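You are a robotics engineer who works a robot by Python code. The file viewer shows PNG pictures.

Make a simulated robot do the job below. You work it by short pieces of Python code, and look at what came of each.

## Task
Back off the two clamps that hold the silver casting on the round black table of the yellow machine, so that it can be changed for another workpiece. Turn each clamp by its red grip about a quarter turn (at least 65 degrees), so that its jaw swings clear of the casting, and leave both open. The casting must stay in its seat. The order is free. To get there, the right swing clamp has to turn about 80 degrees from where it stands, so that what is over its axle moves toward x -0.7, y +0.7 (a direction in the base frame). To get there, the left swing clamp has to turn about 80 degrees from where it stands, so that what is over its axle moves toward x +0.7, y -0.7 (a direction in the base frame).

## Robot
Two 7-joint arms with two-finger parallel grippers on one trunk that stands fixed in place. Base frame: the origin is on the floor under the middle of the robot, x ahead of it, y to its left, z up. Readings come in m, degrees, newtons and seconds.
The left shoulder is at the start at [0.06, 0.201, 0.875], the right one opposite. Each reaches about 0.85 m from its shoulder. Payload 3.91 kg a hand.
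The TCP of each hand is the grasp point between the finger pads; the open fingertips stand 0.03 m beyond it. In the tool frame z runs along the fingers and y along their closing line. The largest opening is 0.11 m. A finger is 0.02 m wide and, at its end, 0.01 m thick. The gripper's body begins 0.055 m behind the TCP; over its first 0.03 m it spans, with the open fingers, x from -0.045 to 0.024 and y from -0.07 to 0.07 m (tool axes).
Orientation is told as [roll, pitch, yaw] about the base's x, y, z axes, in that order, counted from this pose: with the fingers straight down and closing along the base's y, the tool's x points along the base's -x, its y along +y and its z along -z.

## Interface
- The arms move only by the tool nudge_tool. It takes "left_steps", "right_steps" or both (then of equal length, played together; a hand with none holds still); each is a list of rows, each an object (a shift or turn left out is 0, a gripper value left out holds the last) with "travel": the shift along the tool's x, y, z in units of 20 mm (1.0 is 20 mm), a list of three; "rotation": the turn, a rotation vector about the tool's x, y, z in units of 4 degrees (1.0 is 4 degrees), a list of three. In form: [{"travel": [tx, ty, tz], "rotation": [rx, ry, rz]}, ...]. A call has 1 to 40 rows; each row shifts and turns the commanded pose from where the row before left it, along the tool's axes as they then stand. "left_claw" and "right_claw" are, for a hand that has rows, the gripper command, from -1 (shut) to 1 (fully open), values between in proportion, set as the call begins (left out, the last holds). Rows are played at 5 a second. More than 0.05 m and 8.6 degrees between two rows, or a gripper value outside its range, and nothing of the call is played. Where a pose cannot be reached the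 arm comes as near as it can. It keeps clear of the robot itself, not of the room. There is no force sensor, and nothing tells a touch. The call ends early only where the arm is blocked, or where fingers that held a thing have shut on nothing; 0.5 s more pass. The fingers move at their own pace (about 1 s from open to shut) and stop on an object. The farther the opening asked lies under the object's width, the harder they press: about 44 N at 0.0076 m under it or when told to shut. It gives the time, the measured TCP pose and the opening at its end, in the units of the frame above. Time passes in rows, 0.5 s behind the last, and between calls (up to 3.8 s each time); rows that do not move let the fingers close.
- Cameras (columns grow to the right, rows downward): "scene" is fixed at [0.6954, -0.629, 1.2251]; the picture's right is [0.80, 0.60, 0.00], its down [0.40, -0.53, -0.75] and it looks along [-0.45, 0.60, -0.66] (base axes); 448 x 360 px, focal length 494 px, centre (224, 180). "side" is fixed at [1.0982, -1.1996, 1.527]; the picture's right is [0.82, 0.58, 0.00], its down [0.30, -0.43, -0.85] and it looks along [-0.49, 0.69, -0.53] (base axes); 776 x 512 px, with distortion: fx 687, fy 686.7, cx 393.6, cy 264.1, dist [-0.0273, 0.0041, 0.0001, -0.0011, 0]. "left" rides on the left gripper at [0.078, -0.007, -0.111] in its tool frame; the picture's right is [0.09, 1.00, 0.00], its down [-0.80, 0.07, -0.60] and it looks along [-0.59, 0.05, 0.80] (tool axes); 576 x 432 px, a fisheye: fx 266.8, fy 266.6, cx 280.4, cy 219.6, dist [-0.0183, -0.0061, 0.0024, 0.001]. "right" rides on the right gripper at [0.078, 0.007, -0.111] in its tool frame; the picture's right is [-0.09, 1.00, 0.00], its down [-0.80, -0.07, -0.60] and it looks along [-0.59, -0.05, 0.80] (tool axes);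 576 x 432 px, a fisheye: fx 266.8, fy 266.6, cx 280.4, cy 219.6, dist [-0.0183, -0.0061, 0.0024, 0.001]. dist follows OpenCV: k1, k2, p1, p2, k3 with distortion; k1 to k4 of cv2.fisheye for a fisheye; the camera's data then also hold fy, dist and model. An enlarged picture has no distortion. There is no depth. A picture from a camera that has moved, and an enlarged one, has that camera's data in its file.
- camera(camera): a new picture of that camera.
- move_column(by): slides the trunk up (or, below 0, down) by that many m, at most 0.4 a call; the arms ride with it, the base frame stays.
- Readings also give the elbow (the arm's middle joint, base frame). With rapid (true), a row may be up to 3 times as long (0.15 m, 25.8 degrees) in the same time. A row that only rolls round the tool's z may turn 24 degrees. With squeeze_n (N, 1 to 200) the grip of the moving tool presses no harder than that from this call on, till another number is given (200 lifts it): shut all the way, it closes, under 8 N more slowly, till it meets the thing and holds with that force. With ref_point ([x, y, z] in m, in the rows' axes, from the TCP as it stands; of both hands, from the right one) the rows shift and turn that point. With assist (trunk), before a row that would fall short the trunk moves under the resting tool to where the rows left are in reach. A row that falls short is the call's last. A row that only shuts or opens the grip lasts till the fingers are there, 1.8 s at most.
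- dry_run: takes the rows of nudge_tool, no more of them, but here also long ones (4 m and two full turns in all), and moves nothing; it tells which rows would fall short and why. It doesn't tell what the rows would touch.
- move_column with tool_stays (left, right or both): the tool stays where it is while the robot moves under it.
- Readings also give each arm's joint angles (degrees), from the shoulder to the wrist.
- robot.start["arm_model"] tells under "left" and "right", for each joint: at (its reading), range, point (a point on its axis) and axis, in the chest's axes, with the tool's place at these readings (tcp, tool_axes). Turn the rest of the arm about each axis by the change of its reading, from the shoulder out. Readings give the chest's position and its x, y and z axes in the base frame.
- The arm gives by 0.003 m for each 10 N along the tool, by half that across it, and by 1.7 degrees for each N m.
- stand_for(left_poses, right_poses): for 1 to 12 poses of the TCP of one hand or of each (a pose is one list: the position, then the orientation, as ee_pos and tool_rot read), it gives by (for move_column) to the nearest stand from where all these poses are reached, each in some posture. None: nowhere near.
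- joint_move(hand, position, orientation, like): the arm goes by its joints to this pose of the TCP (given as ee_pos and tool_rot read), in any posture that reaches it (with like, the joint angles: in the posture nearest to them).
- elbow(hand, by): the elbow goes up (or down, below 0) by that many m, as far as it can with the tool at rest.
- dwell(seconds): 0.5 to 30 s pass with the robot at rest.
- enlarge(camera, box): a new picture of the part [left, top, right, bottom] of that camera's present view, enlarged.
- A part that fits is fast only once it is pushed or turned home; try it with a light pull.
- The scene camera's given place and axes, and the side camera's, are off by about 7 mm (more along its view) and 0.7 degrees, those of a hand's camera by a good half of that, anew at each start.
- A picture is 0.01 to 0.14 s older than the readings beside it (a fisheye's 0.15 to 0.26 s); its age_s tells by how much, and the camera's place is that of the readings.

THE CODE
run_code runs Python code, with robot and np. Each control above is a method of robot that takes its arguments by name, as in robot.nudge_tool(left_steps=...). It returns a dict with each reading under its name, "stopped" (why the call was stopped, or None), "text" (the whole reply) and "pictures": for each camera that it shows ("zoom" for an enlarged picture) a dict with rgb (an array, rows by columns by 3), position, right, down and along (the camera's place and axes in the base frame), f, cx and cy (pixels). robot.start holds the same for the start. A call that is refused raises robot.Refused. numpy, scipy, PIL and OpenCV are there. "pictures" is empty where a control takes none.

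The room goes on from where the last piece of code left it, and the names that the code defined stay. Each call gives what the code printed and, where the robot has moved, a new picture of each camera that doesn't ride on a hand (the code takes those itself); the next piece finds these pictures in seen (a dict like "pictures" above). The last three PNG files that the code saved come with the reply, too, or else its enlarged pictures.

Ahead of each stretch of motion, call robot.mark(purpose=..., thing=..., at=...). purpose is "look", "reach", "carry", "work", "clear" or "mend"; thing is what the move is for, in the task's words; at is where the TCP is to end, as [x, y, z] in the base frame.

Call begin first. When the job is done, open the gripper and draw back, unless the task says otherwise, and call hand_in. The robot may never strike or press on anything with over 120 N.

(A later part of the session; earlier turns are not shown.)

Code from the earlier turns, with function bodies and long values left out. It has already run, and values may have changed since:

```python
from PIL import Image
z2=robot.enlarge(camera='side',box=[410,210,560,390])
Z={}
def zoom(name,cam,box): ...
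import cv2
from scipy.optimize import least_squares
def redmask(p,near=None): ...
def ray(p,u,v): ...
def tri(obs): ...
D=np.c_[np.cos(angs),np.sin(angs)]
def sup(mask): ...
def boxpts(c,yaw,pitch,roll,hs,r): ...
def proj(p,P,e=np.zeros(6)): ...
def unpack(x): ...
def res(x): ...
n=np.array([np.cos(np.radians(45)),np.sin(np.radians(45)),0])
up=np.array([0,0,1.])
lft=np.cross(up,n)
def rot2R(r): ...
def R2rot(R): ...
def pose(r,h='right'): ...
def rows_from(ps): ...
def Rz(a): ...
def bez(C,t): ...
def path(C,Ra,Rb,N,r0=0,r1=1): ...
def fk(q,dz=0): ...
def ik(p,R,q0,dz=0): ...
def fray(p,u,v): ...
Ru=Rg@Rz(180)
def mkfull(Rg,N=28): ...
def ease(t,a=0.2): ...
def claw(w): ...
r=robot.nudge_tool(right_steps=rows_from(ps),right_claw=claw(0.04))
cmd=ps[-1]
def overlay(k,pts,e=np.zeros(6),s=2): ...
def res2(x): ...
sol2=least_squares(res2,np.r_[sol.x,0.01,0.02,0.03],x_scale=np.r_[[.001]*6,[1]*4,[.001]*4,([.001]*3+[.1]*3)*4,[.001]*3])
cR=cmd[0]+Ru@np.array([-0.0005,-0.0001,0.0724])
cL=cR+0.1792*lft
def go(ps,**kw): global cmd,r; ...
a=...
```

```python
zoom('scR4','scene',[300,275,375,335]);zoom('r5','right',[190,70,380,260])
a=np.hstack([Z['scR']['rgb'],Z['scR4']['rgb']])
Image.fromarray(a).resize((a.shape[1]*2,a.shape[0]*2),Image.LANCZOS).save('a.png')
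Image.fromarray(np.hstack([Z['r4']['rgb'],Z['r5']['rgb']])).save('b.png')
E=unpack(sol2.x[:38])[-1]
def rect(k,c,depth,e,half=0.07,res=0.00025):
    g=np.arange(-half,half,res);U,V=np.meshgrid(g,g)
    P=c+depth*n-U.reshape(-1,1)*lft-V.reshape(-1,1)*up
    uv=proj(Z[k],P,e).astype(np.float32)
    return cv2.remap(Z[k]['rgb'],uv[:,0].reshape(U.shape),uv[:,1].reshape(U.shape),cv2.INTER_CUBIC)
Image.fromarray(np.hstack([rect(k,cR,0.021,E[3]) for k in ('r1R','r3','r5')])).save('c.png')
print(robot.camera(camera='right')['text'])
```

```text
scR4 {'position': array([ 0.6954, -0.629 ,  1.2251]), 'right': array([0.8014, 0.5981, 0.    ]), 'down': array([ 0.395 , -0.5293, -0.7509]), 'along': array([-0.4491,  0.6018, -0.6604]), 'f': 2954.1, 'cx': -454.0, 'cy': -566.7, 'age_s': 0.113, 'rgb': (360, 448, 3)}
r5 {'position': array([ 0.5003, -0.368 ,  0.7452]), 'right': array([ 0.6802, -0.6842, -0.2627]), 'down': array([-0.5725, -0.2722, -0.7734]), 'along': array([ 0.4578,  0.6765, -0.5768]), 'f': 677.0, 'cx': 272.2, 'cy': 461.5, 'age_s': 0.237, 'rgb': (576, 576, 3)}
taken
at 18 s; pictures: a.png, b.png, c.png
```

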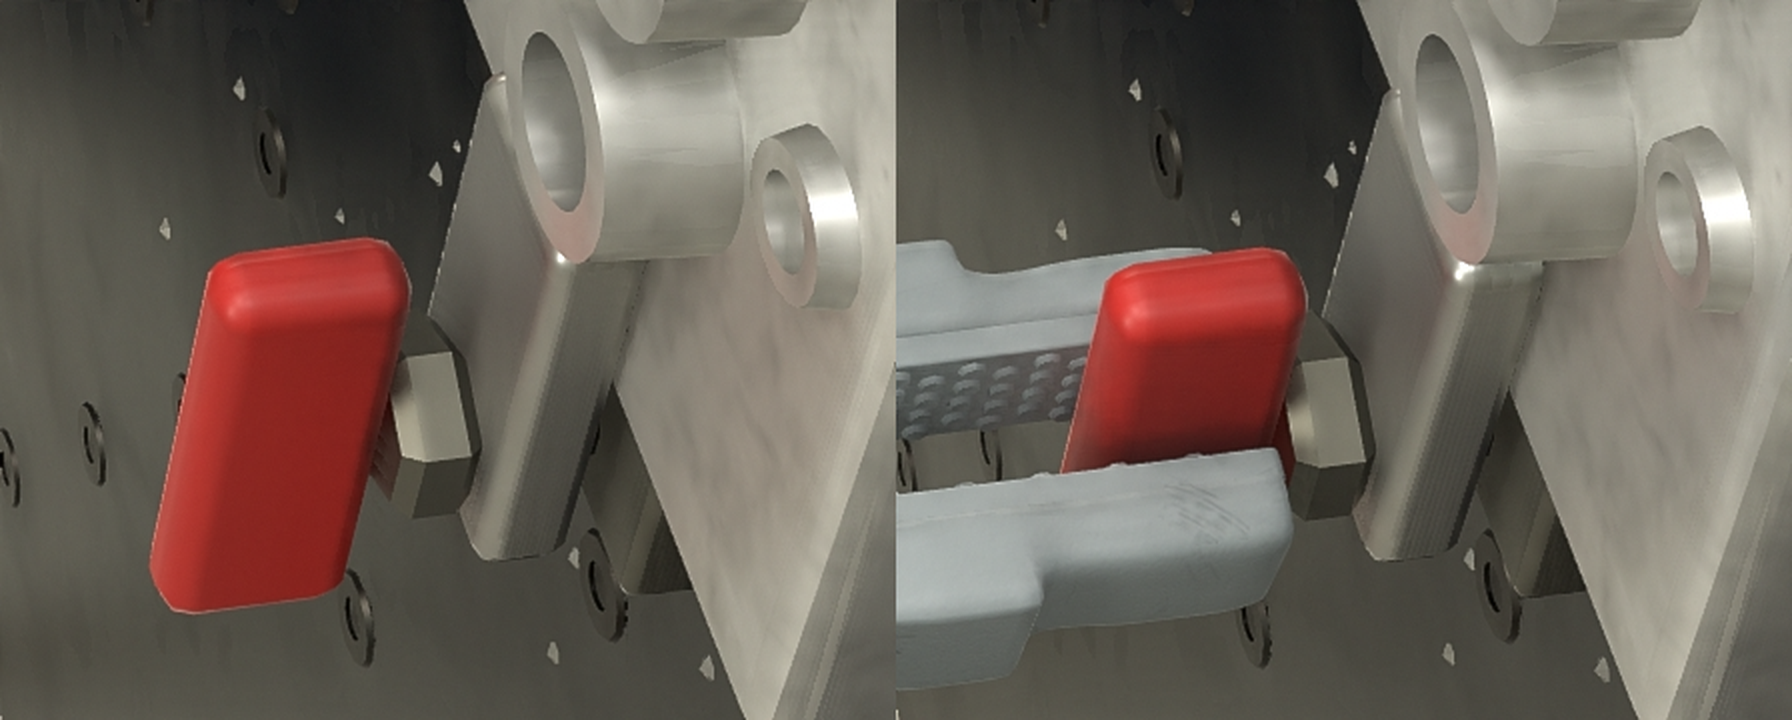

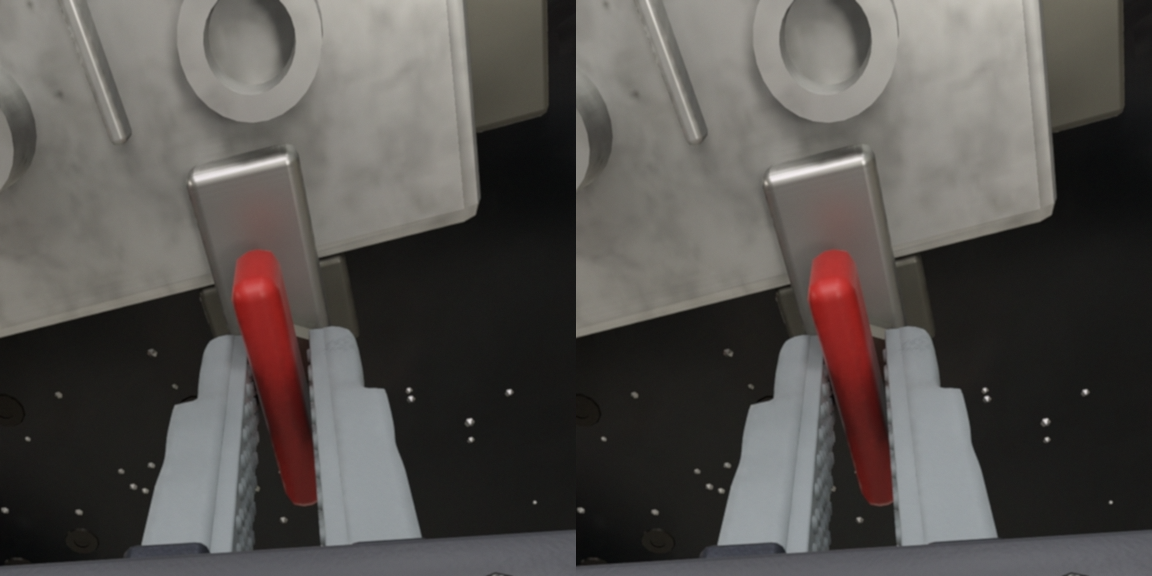

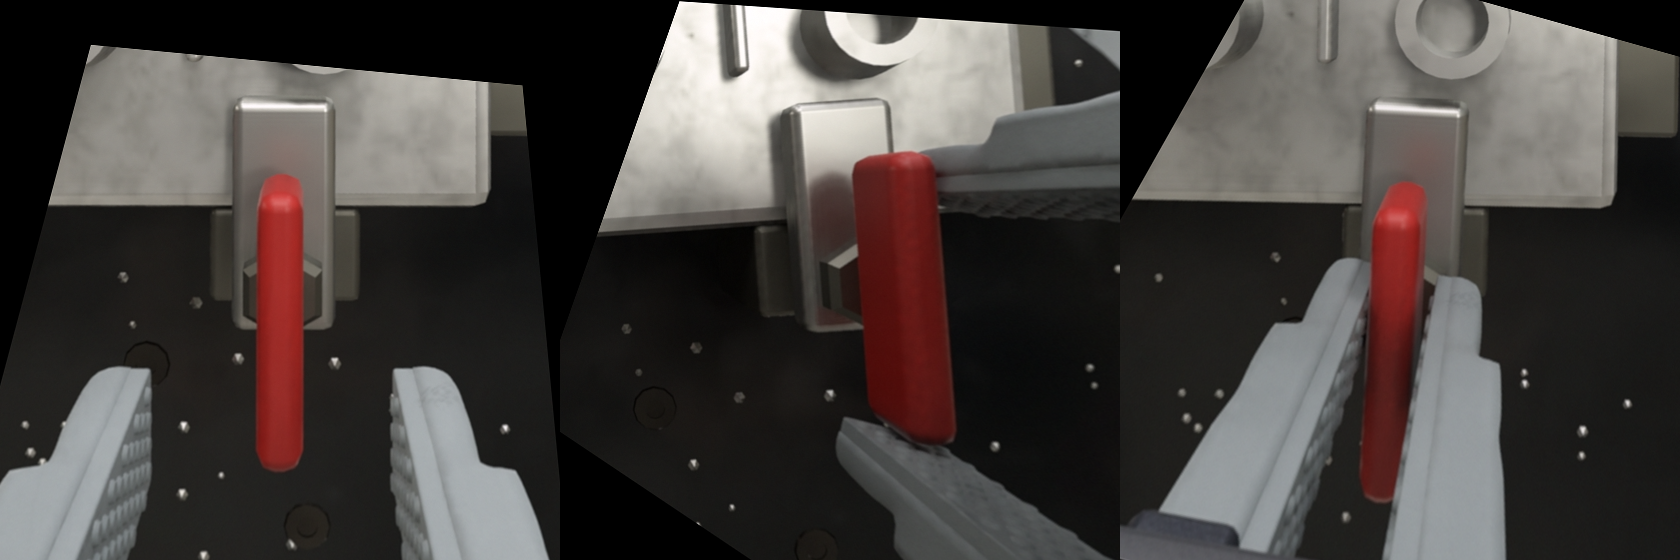

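```python
go(path([cmd[0],cmd[0]],cmd[1],Ru@Rz(22),3))
zoom('scR5','scene',[300,275,375,335]);zoom('r6','right',[190,70,380,260])
a=np.hstack([Z['scR4']['rgb'],Z['scR5']['rgb']])
Image.fromarray(a).resize((a.shape[1]*2,a.shape[0]*2),Image.LANCZOS).save('a.png')
Image.fromarray(np.hstack([rect(k,cR,0.021,E[3]) for k in ('r5','r6')])).save('c.png')
```

```text
None 18.7 [ 0.5649 -0.2767  0.6693] err [-0.0002 -0.0028  0.    ] [-0.2     0.0012 -0.7   ] open 0.0097 [42.0, 62.8, 6.4, 88.2, 86.9, 69.0, 37.0]
scR5 {'position': array([ 0.6954, -0.629 ,  1.2251]), 'right': array([0.8014, 0.5981, 0.    ]), 'down': array([ 0.395 , -0.5293, -0.7509]), 'along': array([-0.4491,  0.6018, -0.6604]), 'f': 2954.1, 'cx': -454.0, 'cy': -566.7, 'age_s': 0.101, 'rgb': (360, 448, 3)}
r6 {'position': array([ 0.5101, -0.3797,  0.7393]), 'right': array([ 0.6329, -0.6339, -0.4445]), 'down': array([-0.6734, -0.1675, -0.72  ]), 'along': array([ 0.382 ,  0.7551, -0.5329]), 'f': 677.0, 'cx': 272.2, 'cy': 461.5, 'age_s': 0.225, 'rgb': (576, 576, 3)}
at 19 s; pictures: scene, side, a.png, c.png
```

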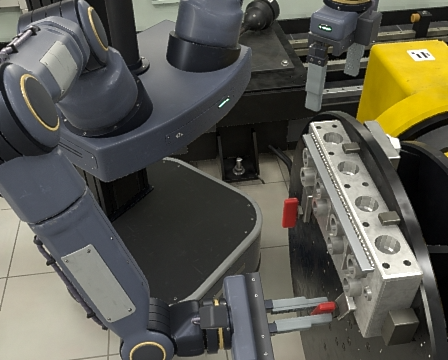

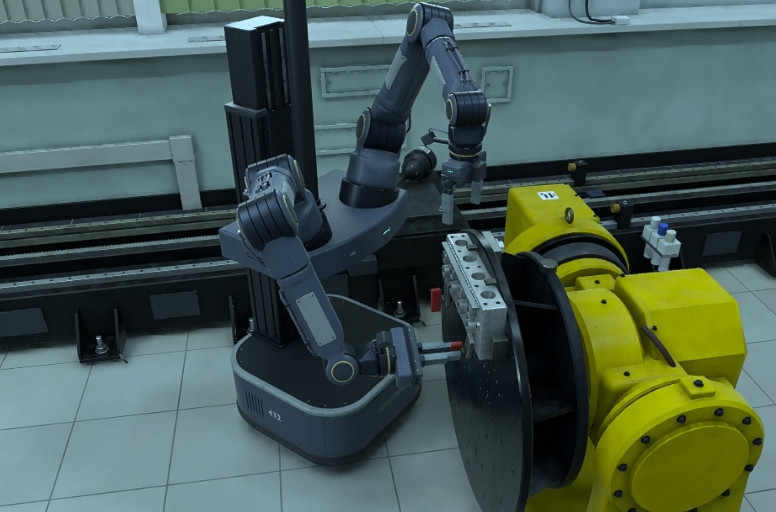

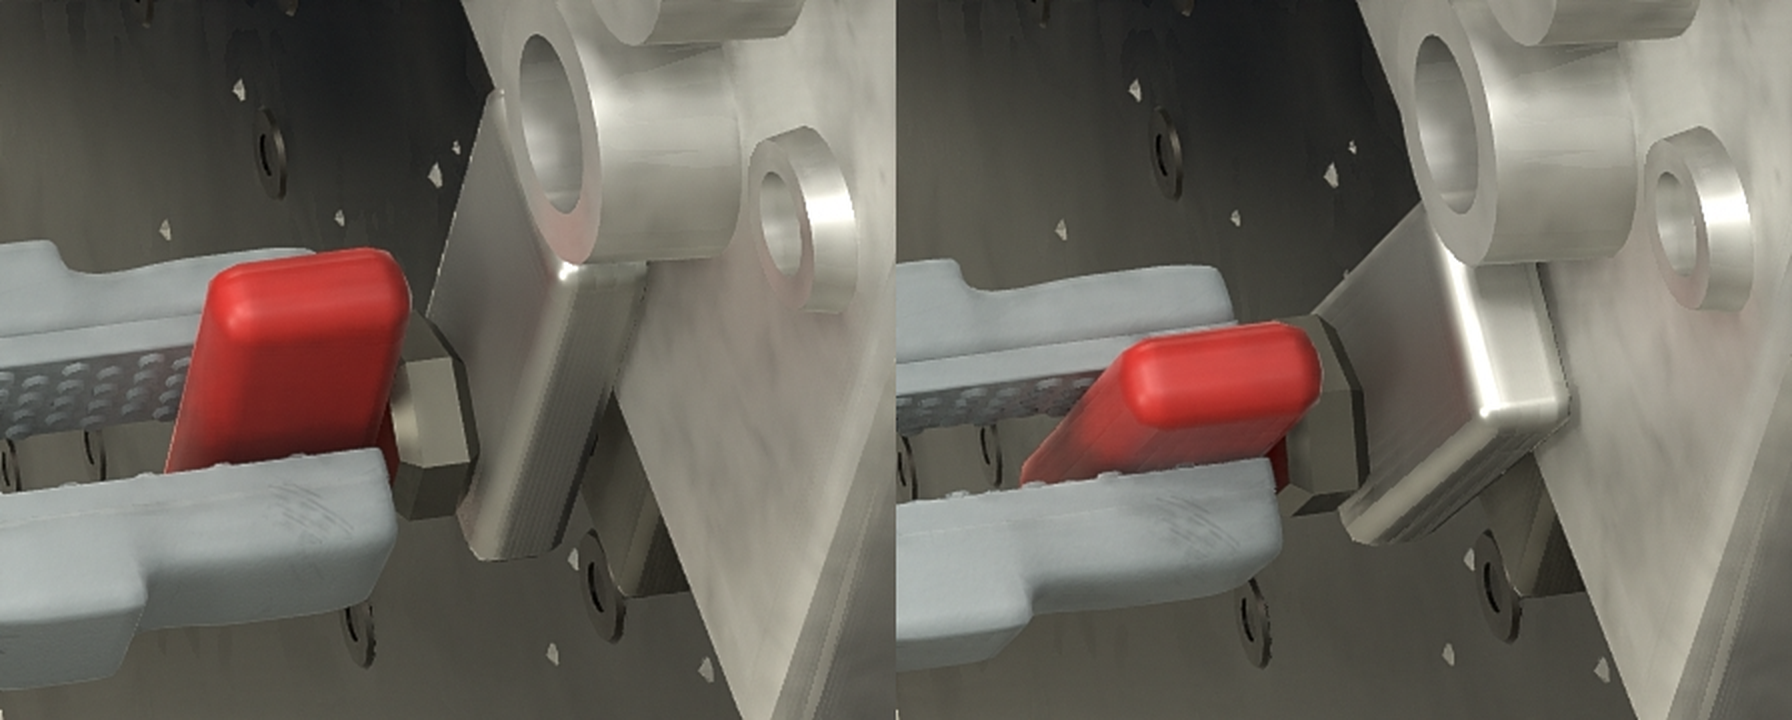

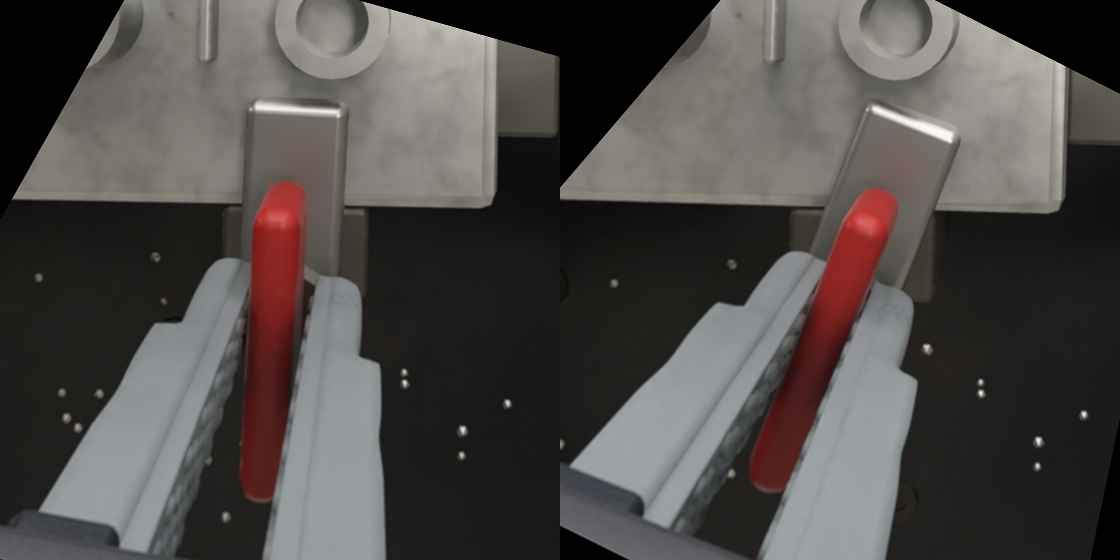

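```python
go(path([cmd[0],cmd[0]],cmd[1],Ru@Rz(85),9))
zoom('scR6','scene',[300,275,375,335]);zoom('r7','right',[170,50,400,280])
Image.fromarray(Z['scR6']['rgb']).resize((896,720),Image.LANCZOS).save('a.png')
Image.fromarray(np.hstack([rect(k,cR,0.021,E[3]) for k in ('r6','r7')])).save('c.png')
```

```text
None 20.7 [ 0.5613 -0.28    0.67  ] err [-0.0038 -0.0061  0.0007] [ 0.0095 -0.0995 -0.9   ] open 0.0097 [42.1, 62.5, 5.9, 88.4, 86.8, 69.6, 99.8]
scR6 {'position': array([ 0.6954, -0.629 ,  1.2251]), 'right': array([0.8014, 0.5981, 0.    ]), 'down': array([ 0.395 , -0.5293, -0.7509]), 'along': array([-0.4491,  0.6018, -0.6604]), 'f': 2954.1, 'cx': -454.0, 'cy': -566.7, 'age_s': 0.104, 'rgb': (360, 448, 3)}
r7 {'position': array([ 0.5366, -0.4132,  0.6704]), 'right': array([ 0.0108, -0.0111, -0.9999]), 'down': array([-0.9891,  0.1468, -0.0123]), 'along': array([ 0.1469,  0.9891, -0.0094]), 'f': 520.4, 'cx': 274.2, 'cy': 437.1, 'age_s': 0.228, 'rgb': (576, 576, 3)}
at 21 s; pictures: scene, side, a.png, c.png
```

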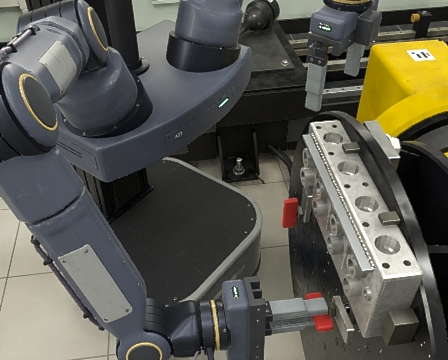

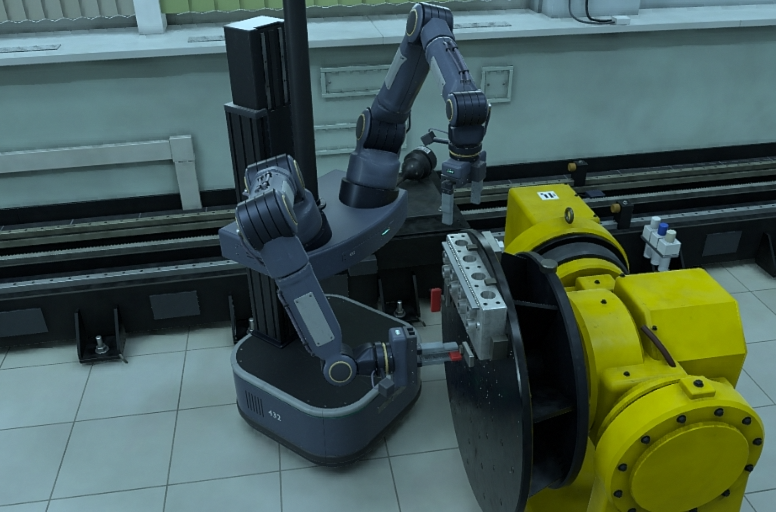

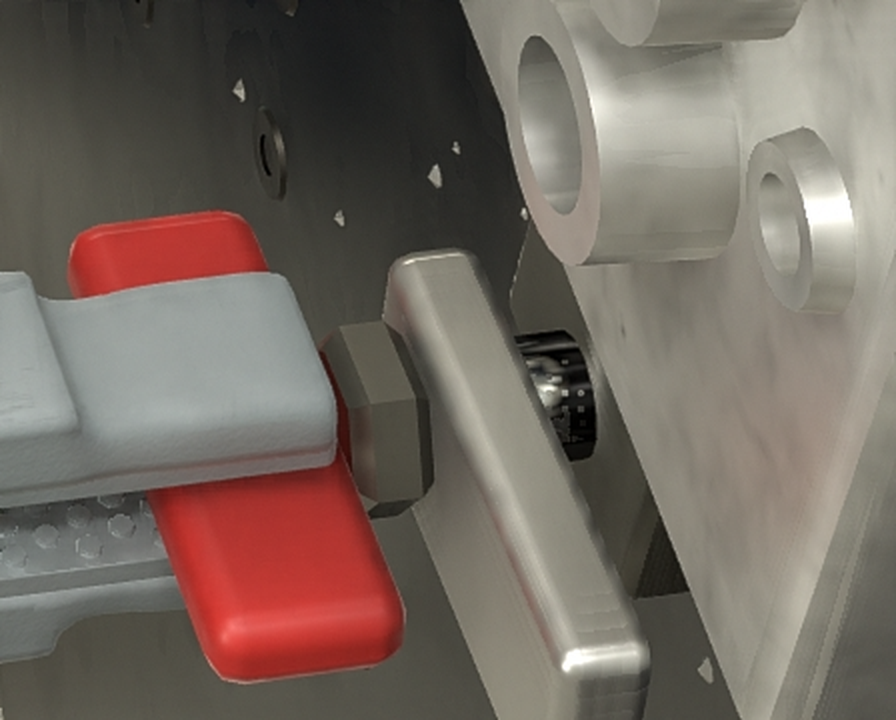

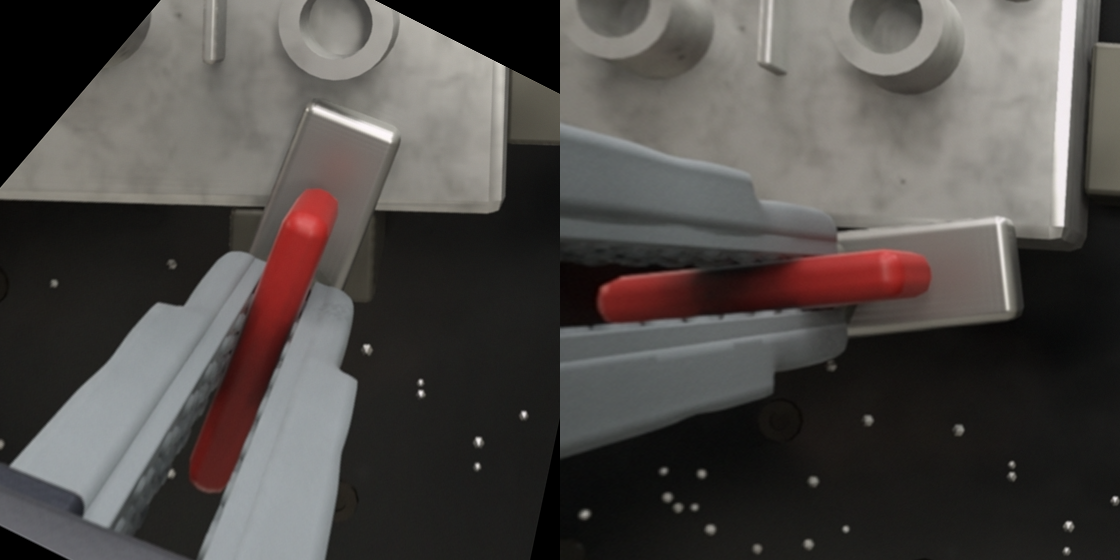

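```python
zoom('r8','right',[170,50,400,280]);zoom('si5','side',[400,310,530,396])
Image.fromarray(np.hstack([Z['r8']['rgb'][:560],rect('r8',cR,0.029,E[3])])).save('c.png')
Image.fromarray(np.hstack([Z['si2']['rgb'],Z['si5']['rgb']])).save('b.png')
```

```text
r8 {'position': array([ 0.5366, -0.4132,  0.6704]), 'right': array([ 0.0108, -0.0111, -0.9999]), 'down': array([-0.9891,  0.1468, -0.0123]), 'along': array([ 0.1469,  0.9891, -0.0094]), 'f': 520.4, 'cx': 274.2, 'cy': 437.1, 'age_s': 0.228, 'rgb': (576, 576, 3)}
si5 {'position': array([ 1.0982, -1.1996,  1.527 ]), 'right': array([0.8157, 0.5785, 0.    ]), 'down': array([ 0.3038, -0.4282, -0.8511]), 'along': array([-0.4924,  0.6942, -0.525 ]), 'f': 4078.7, 'cx': -37.2, 'cy': -272.7, 'age_s': 0.115, 'rgb': (513, 776, 3)}
at 21 s; pictures: c.png, b.png
```

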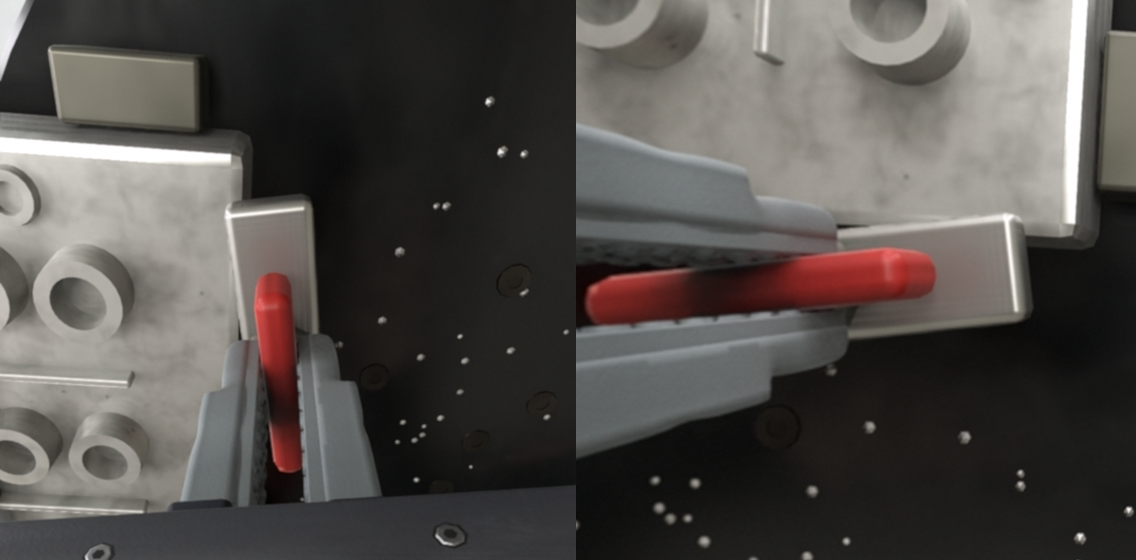

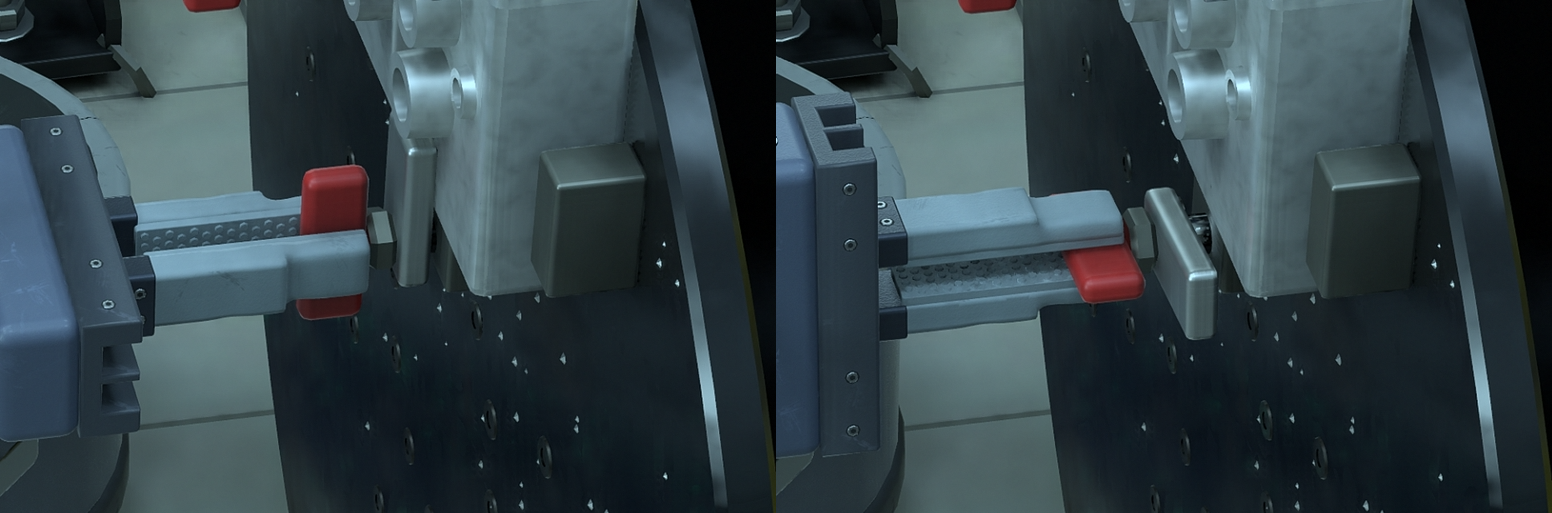

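```python
robot.mark(purpose='work',thing='swing clamp on the robot\'s right',at=(cmd[0]-0.007*n).tolist())
go(path([cmd[0],cmd[0]-0.007*n],cmd[1],Ru@Rz(90),2))
zoom('si6','side',[400,310,530,396]);zoom('r9','right',[170,50,400,280])
Image.fromarray(np.hstack([Z['si5']['rgb'],Z['si6']['rgb']])).save('b.png')
Image.fromarray(np.hstack([Z['r9']['rgb'][:560],rect('r9',cR,0.029,E[3])])).save('c.png')
```

```text
None 21.3 [ 0.5611 -0.2802  0.6699] err [ 0.0009 -0.0014  0.0006] [ 0.101  -0.101  -1.0999] open 0.0097 [42.3, 62.4, 5.8, 88.5, 86.7, 69.8, 104.6]
si6 {'position': array([ 1.0982, -1.1996,  1.527 ]), 'right': array([0.8157, 0.5785, 0.    ]), 'down': array([ 0.3038, -0.4282, -0.8511]), 'along': array([-0.4924,  0.6942, -0.525 ]), 'f': 4078.7, 'cx': -37.2, 'cy': -272.7, 'age_s': 0.116, 'rgb': (513, 776, 3)}
r9 {'position': array([ 0.5375, -0.4138,  0.6638]), 'right': array([-0.0522,  0.0491, -0.9975]), 'down': array([-0.9875,  0.1463,  0.0589]), 'along': array([0.1488, 0.988 , 0.0409]), 'f': 520.4, 'cx': 274.2, 'cy': 437.1, 'age_s': 0.229, 'rgb': (576, 576, 3)}
at 21 s; pictures: scene, side, b.png, c.png
```

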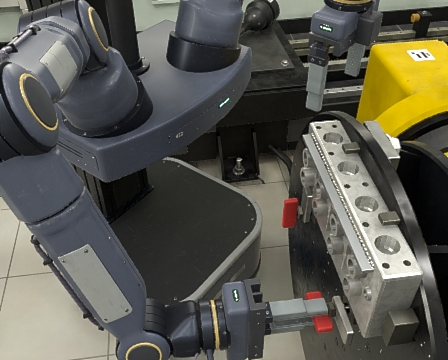

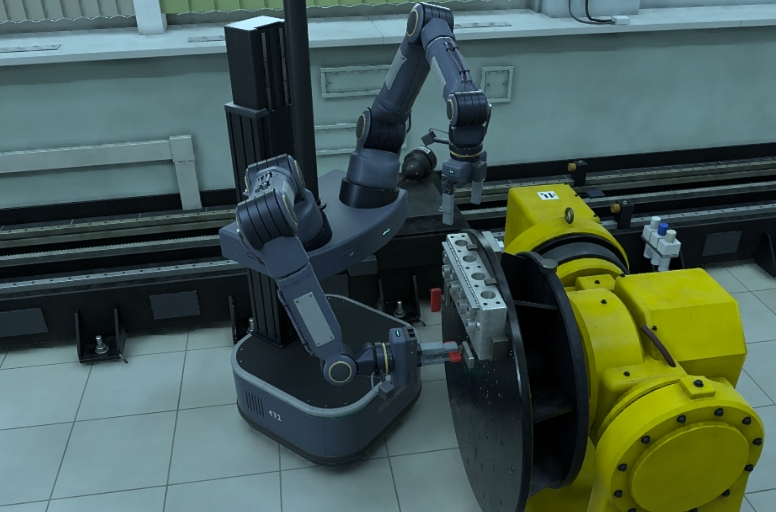

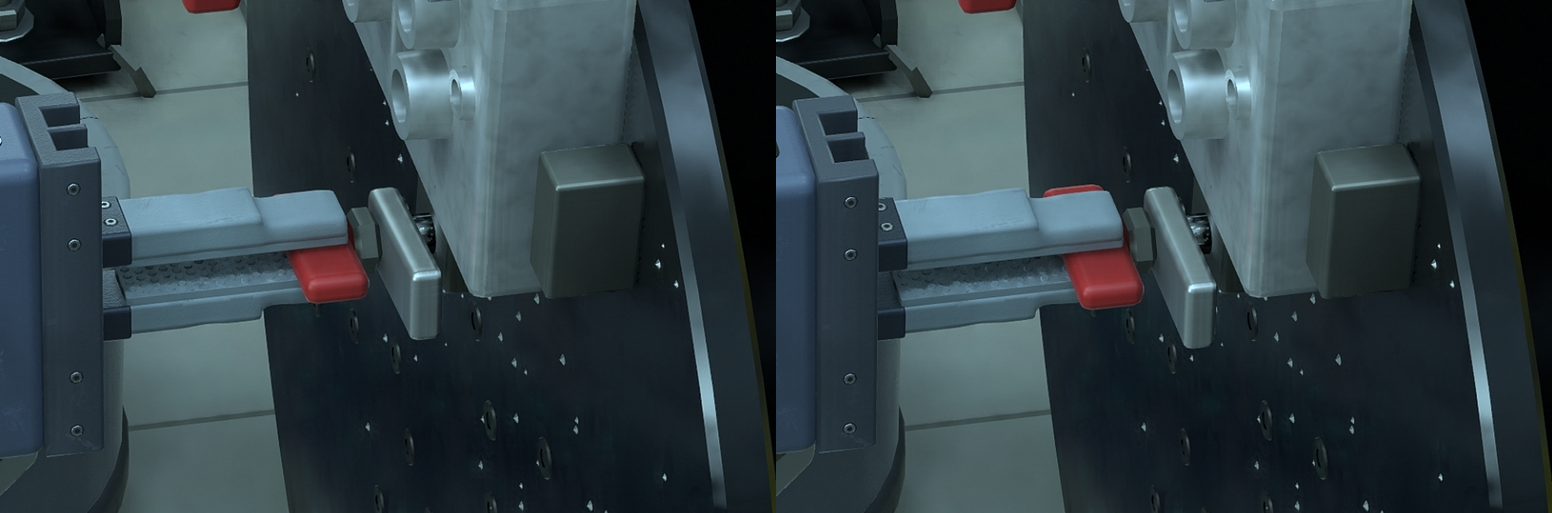

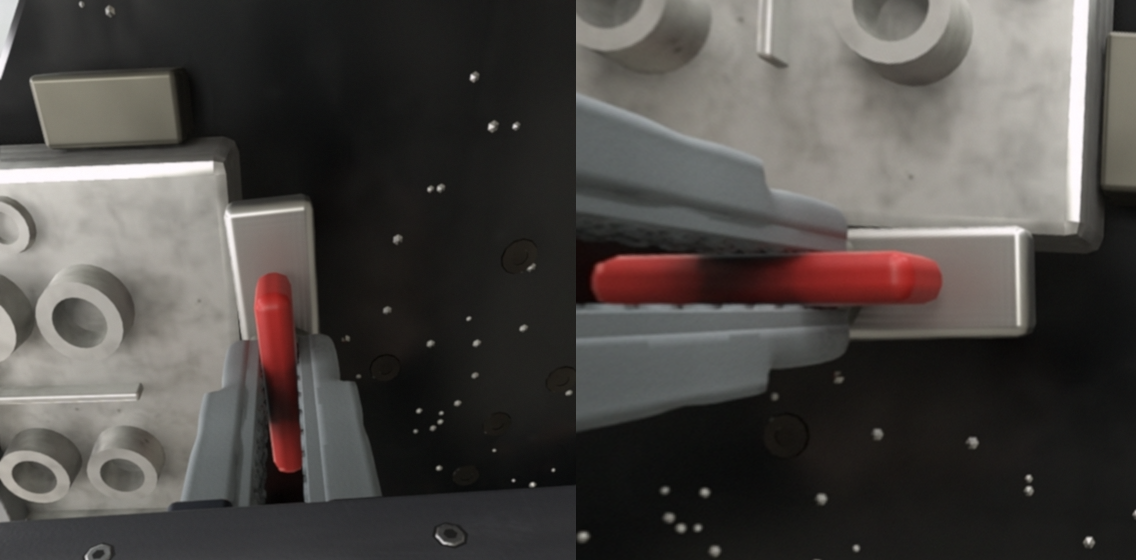

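```python
back=cmd[0]-0.032*n
robot.mark(purpose='clear',thing='swing clamp on the robot\'s right',at=back.tolist())
go([cmd]+path([cmd[0],back],cmd[1],cmd[1],4)[:1]+path([cmd[0],back],cmd[1],cmd[1],3),right_claw=claw(0.04))
tgt=cL-0.0215*n
ps=path([cmd[0],cmd[0]-0.03*n+0.05*lft,tgt-0.09*n,tgt-0.045*n,tgt],cmd[1],Ru,18,0,0.78)
print(max(np.linalg.norm(x['rotation'])*4 for x in rows_from(ps)),[(round((p-tgt)@n,3),round((p-tgt)@lft,3)) for p,_ in ps])
if not r['stopped']:
    robot.mark(purpose='reach',thing='red grip of the swing clamp on the robot\'s left',at=tgt.tolist())
    go(ps)
zoom('r10','right',[190,70,380,260]);zoom('si7','side',[390,270,550,376]);zoom('sc7','scene',[255,175,345,247])
Image.fromarray(Z['r10']['rgb']).save('a.png');Image.fromarray(Z['si7']['rgb']).save('b.png');Image.fromarray(Z['sc7']['rgb']).resize((896,720),Image.LANCZOS).save('c.png')
```

```text
None 23.4 [ 0.5371 -0.3016  0.6706] err [-0.0004 -0.0001  0.0013] [ 0.1 -0.   0. ] open 0.0401 [45.4, 60.8, 4.5, 90.3, 84.3, 72.8, 105.6]
8.01282051282053 [(np.float64(-0.039), np.float64(-0.179)), (np.float64(-0.04), np.float64(-0.177)), (np.float64(-0.044), np.float64(-0.171)), (np.float64(-0.049), np.float64(-0.159)), (np.float64(-0.055), np.float64(-0.14)), (np.float64(-0.061), np.float64(-0.12)), (np.float64(-0.065), np.float64(-0.099)), (np.float64(-0.067), np.float64(-0.079)), (np.float64(-0.067), np.float64(-0.06)), (np.float64(-0.065), np.float64(-0.043)), (np.float64(-0.061), np.float64(-0.03)), (np.float64(-0.055), np.float64(-0.019)), (np.float64(-0.047), np.float64(-0.01)), (np.float64(-0.037), np.float64(-0.005)), (np.float64(-0.027), np.float64(-0.002)), (np.float64(-0.015), np.float64(-0.0)), (np.float64(-0.007), np.float64(-0.0)), (np.float64(-0.002), np.float64(-0.0)), (np.float64(0.0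), np.float64(0.0))]
None 27.4 [ 0.4391 -0.1468  0.6714] err [0.0007 0.0004 0.0021] [ 0.1    -0.086   0.2874] open 0.0401 [44.4, 64.4, 11.2, 120.9, 99.8, 66.7, -20.9]
r10 {'position': array([ 0.3635, -0.2305,  0.7489]), 'right': array([ 0.7029, -0.7054, -0.0907]), 'down': array([-0.4736, -0.369 , -0.7997]), 'along': array([ 0.5306,  0.6051, -0.5935]), 'f': 677.0, 'cx': 272.2, 'cy': 461.5, 'age_s': 0.255, 'rgb': (576, 576, 3)}
si7 {'position': array([ 1.0982, -1.1996,  1.527 ]), 'right': array([0.8157, 0.5785, 0.    ]), 'down': array([ 0.3038, -0.4282, -0.8511]), 'along': array([-0.4924,  0.6942, -0.525 ]), 'f': 3314.8, 'cx': 18.2, 'cy': -28.6, 'age_s': 0.108, 'rgb': (513, 776, 3)}
sc7 {'position': array([ 0.6954, -0.629 ,  1.2251]), 'right': array([0.8014, 0.5981, 0.    ]), 'down': array([ 0.395 , -0.5293, -0.7509]), 'along': array([-0.4491,  0.6018, -0.6604]), 'f': 2461.7, 'cx': -154.3, 'cy': 25.7, 'age_s': 0.131, 'rgb': (360, 448, 3)}
at 27 s; pictures: scene, side, a.png, b.png, c.png
```

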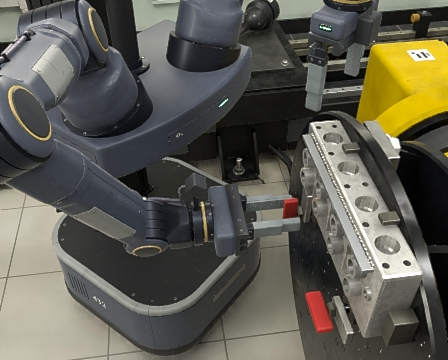

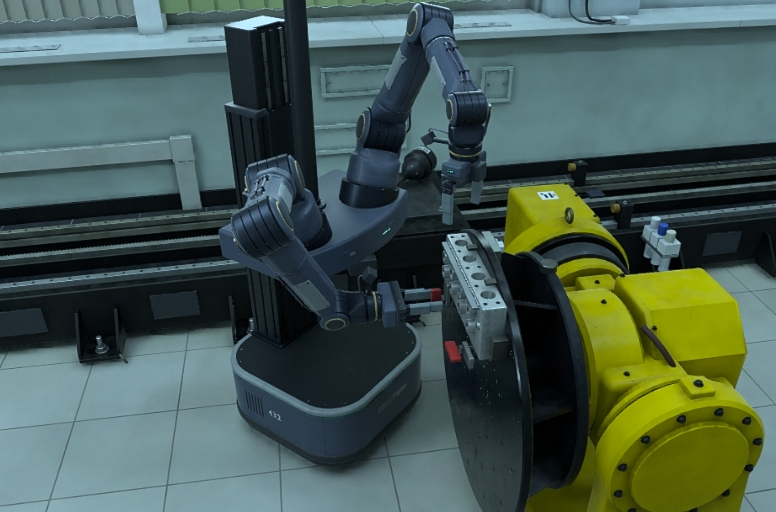

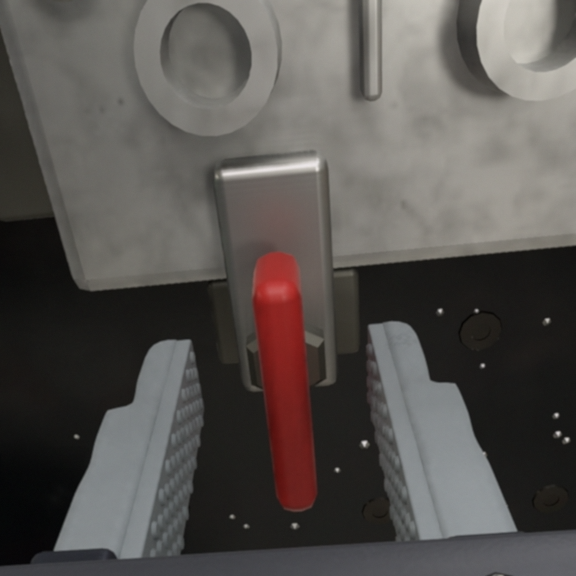

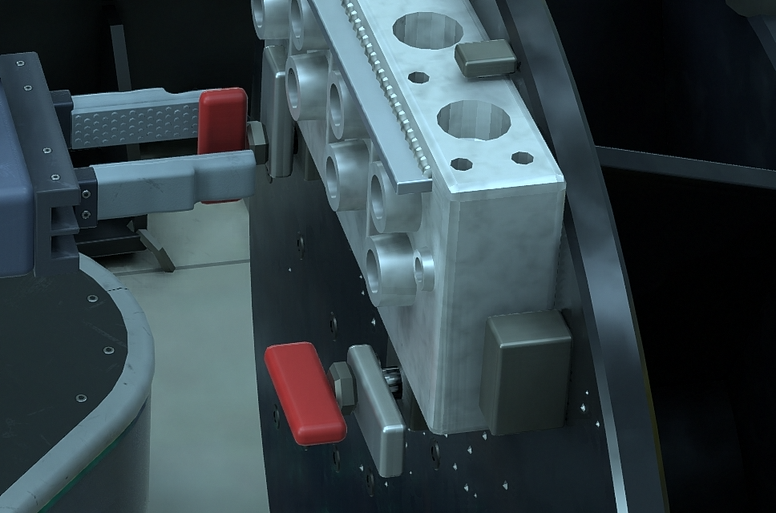

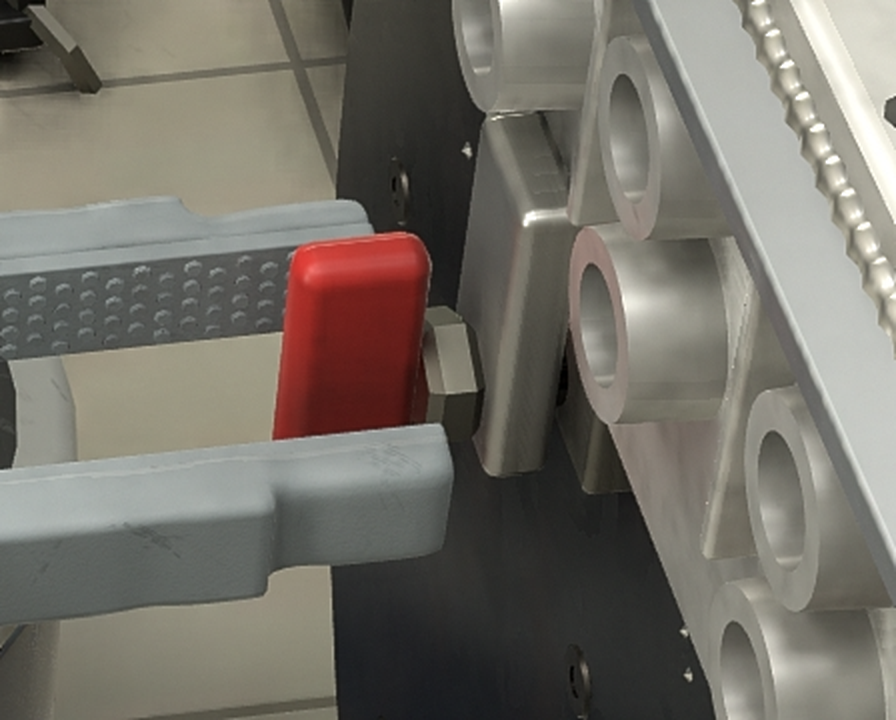

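```python
go([cmd,cmd],right_claw=-1)
if not r['stopped'] and 0.006<r['right_opening']<0.012:
    robot.mark(purpose='work',thing='swing clamp on the robot\'s left',at=(tgt-0.007*n).tolist())
    go(path([cmd[0],tgt-0.002*n],Ru,Ru@Rz(-25),5))
    if not r['stopped'] and r['right_opening']<0.011:
        go(path([cmd[0],tgt-0.007*n],cmd[1],Ru@Rz(-90),10))
zoom('si8','side',[390,270,550,376]);zoom('sc8','scene',[255,175,345,247]);zoom('r11','right',[170,50,400,280])
Image.fromarray(np.hstack([Z['r11']['rgb'][:560],rect('r11',cL,0.029,E[3])])).save('a.png');Image.fromarray(Z['si8']['rgb']).save('b.png');Image.fromarray(Z['sc8']['rgb']).resize((896,720),Image.LANCZOS).save('c.png')
```

```text
None 28.4 [ 0.4386 -0.1485  0.6721] err [ 0.0002 -0.0013  0.0028] [-0.1    -0.0891  0.0455] open 0.0099 [44.4, 64.3, 11.2, 120.9, 100.0, 66.6, -21.1]
None 29.8 [ 0.4378 -0.1483  0.6716] err [0.0008 0.0003 0.0023] [-0.1732 -0.1229  1.2001] open 0.0099 [43.2, 64.2, 9.7, 121.0, 100.3, 68.1, -44.9]
None 32.0 [ 0.434  -0.1506  0.6692] err [ 0.0006  0.0015 -0.0001] [-0.1026 -0.2013  1.4998] open 0.0099 [40.2, 63.9, 5.5, 121.2, 101.1, 72.1, -109.1]
si8 {'position': array([ 1.0982, -1.1996,  1.527 ]), 'right': array([0.8157, 0.5785, 0.    ]), 'down': array([ 0.3038, -0.4282, -0.8511]), 'along': array([-0.4924,  0.6942, -0.525 ]), 'f': 3314.8, 'cx': 18.2, 'cy': -28.6, 'age_s': 0.132, 'rgb': (513, 776, 3)}
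sc8 {'position': array([ 0.6954, -0.629 ,  1.2251]), 'right': array([0.8014, 0.5981, 0.    ]), 'down': array([ 0.395 , -0.5293, -0.7509]), 'along': array([-0.4491,  0.6018, -0.6604]), 'f': 2461.7, 'cx': -154.3, 'cy': 25.7, 'age_s': 0.121, 'rgb': (360, 448, 3)}
r11 {'position': array([ 0.2986, -0.1723,  0.677 ]), 'right': array([ 0.0785, -0.0795,  0.9937]), 'down': array([ 0.1414, -0.9859, -0.09  ]), 'along': array([ 0.9868,  0.1475, -0.0662]), 'f': 520.4, 'cx': 274.2, 'cy': 437.1, 'age_s': 0.245, 'rgb': (576, 576, 3)}
at 32 s; pictures: scene, side, a.png, b.png, c.png
```

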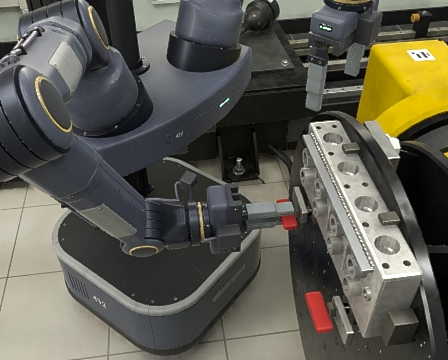

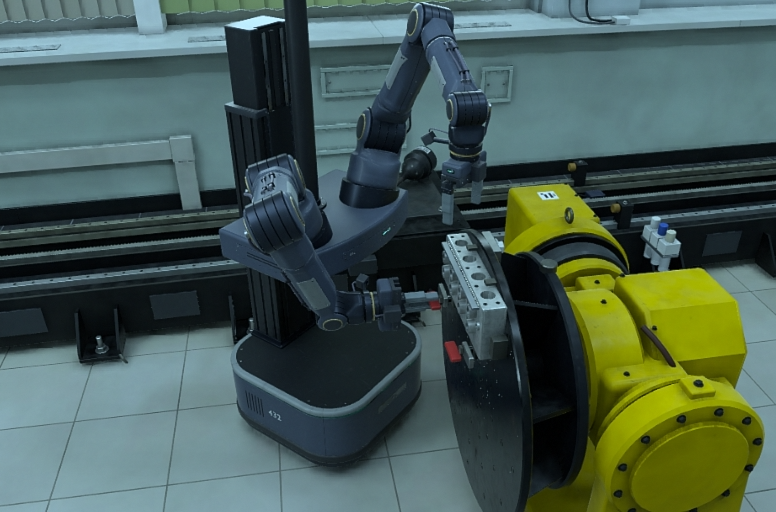

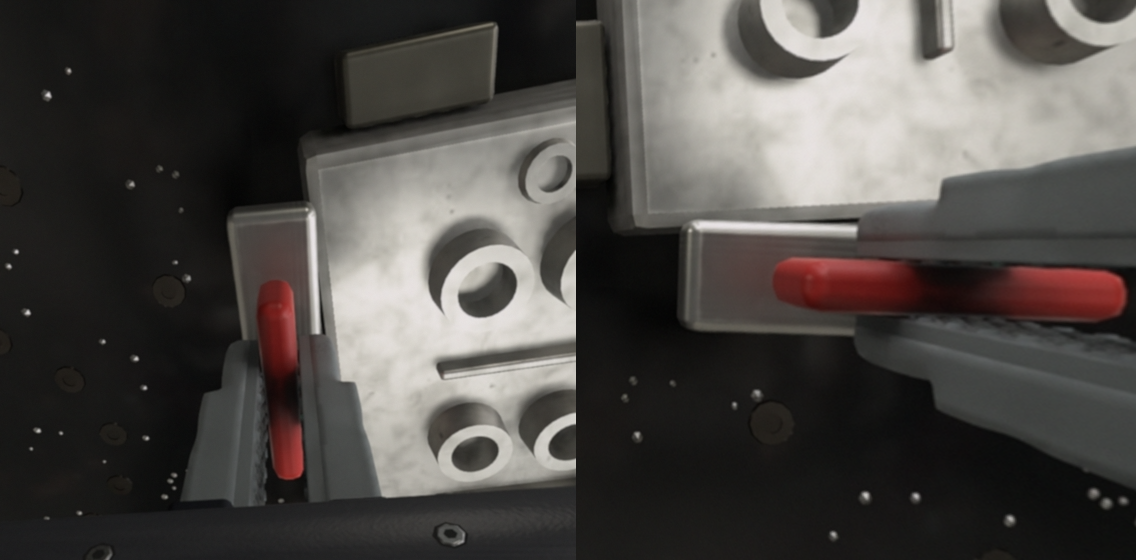

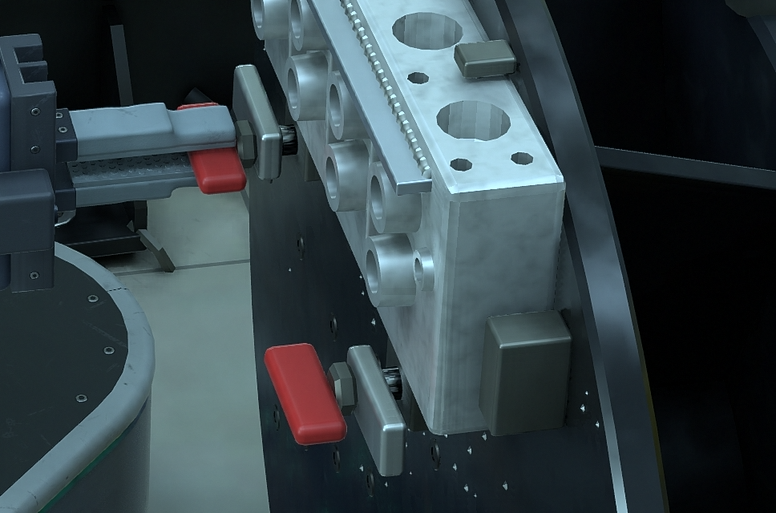

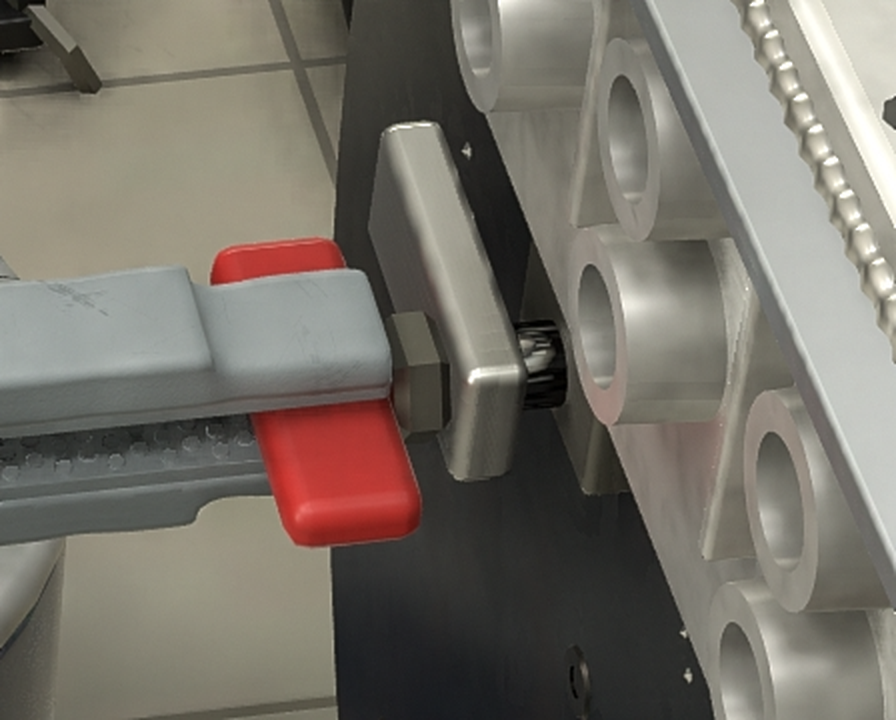

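```python
end=cmd[0]-0.11*n-0.04*lft+0.02*up
ps=[cmd,cmd]+path([cmd[0],cmd[0]-0.07*n,end],cmd[1],cmd[1],8)
d=robot.dry_run(right_steps=rows_from(ps));print(d['text'])
if 'every row is in reach' in d['text']:
    robot.mark(purpose='clear',thing='swing clamp on the robot\'s left',at=end.tolist())
    go(ps,right_claw=1)
zoom('fL','scene',[260,180,335,240]); zoom('fR','scene',[295,280,370,340]);zoom('fs','side',[390,270,550,376]);zoom('fa','side',[410,210,560,390])
hs,rr_=sol2.x[10:13],sol2.x[13]
for nm,c,ks,a0 in (('robot-left',sol2.x[0:3],(('fL',0,None),('fs',1,(210,150))),-85),('robot-right',sol2.x[3:6],(('fR',0,None),('fs',1,(305,395))),85)):
    SS=[(k,ci,sup(redmask(Z[k],nr)[0])) for k,ci,nr in ks]
    f=lambda x:np.concatenate([(proj(Z[k],boxpts(c+x[1]*n,45,0,x[0],hs,rr_),E[ci])@D.T).max(0)-s for k,ci,s in SS])
    s=least_squares(f,[a0,-0.007],x_scale=[1,.001]);print(nm,s.x,np.abs(s.fun).mean())
Image.fromarray(np.hstack([z2['pictures']['zoom']['rgb'],Z['fa']['rgb']])).save('a.png')
Image.fromarray(robot.camera(camera='right')['pictures']['right']['rgb']).resize((1152,864),Image.LANCZOS).rotate(90,expand=True).save('b.png')
```

```text
every row is in reach
None 35.6 [ 0.382  -0.2597  0.6902] err [-0.0019 -0.0015  0.0009] [-0.0003 -0.1     0.3   ] open 0.1101 [51.1, 52.6, -4.6, 120.2, 81.9, 80.5, -97.4]
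fL {'position': array([ 0.6954, -0.629 ,  1.2251]), 'right': array([0.8014, 0.5981, 0.    ]), 'down': array([ 0.395 , -0.5293, -0.7509]), 'along': array([-0.4491,  0.6018, -0.6604]), 'f': 2954.1, 'cx': -215.0, 'cy': 0.8, 'age_s': 0.11, 'rgb': (360, 448, 3)}
fR {'position': array([ 0.6954, -0.629 ,  1.2251]), 'right': array([0.8014, 0.5981, 0.    ]), 'down': array([ 0.395 , -0.5293, -0.7509]), 'along': array([-0.4491,  0.6018, -0.6604]), 'f': 2954.1, 'cx': -424.1, 'cy': -596.5, 'age_s': 0.11, 'rgb': (360, 448, 3)}
fs {'position': array([ 1.0982, -1.1996,  1.527 ]), 'right': array([0.8157, 0.5785, 0.    ]), 'down': array([ 0.3038, -0.4282, -0.8511]), 'along': array([-0.4924,  0.6942, -0.525 ]), 'f': 3314.8, 'cx': 18.2, 'cy': -28.6, 'age_s': 0.12, 'rgb': (513, 776, 3)}
fa {'position': array([ 1.0982, -1.1996,  1.527 ]), 'right': array([0.8157, 0.5785, 0.    ]), 'down': array([ 0.3038, -0.4282, -0.8511]), 'along': array([-0.4924,  0.6942, -0.525 ]), 'f': 1951.7, 'cx': 127.4, 'cy': 154.1, 'age_s': 0.12, 'rgb': (513, 776, 3)}
robot-left [-88.7343  -0.0058] 1.1401897359874267
robot-right [87.8033 -0.0057] 1.0640839906457542
at 36 s; pictures: scene, side, a.png, b.png
```

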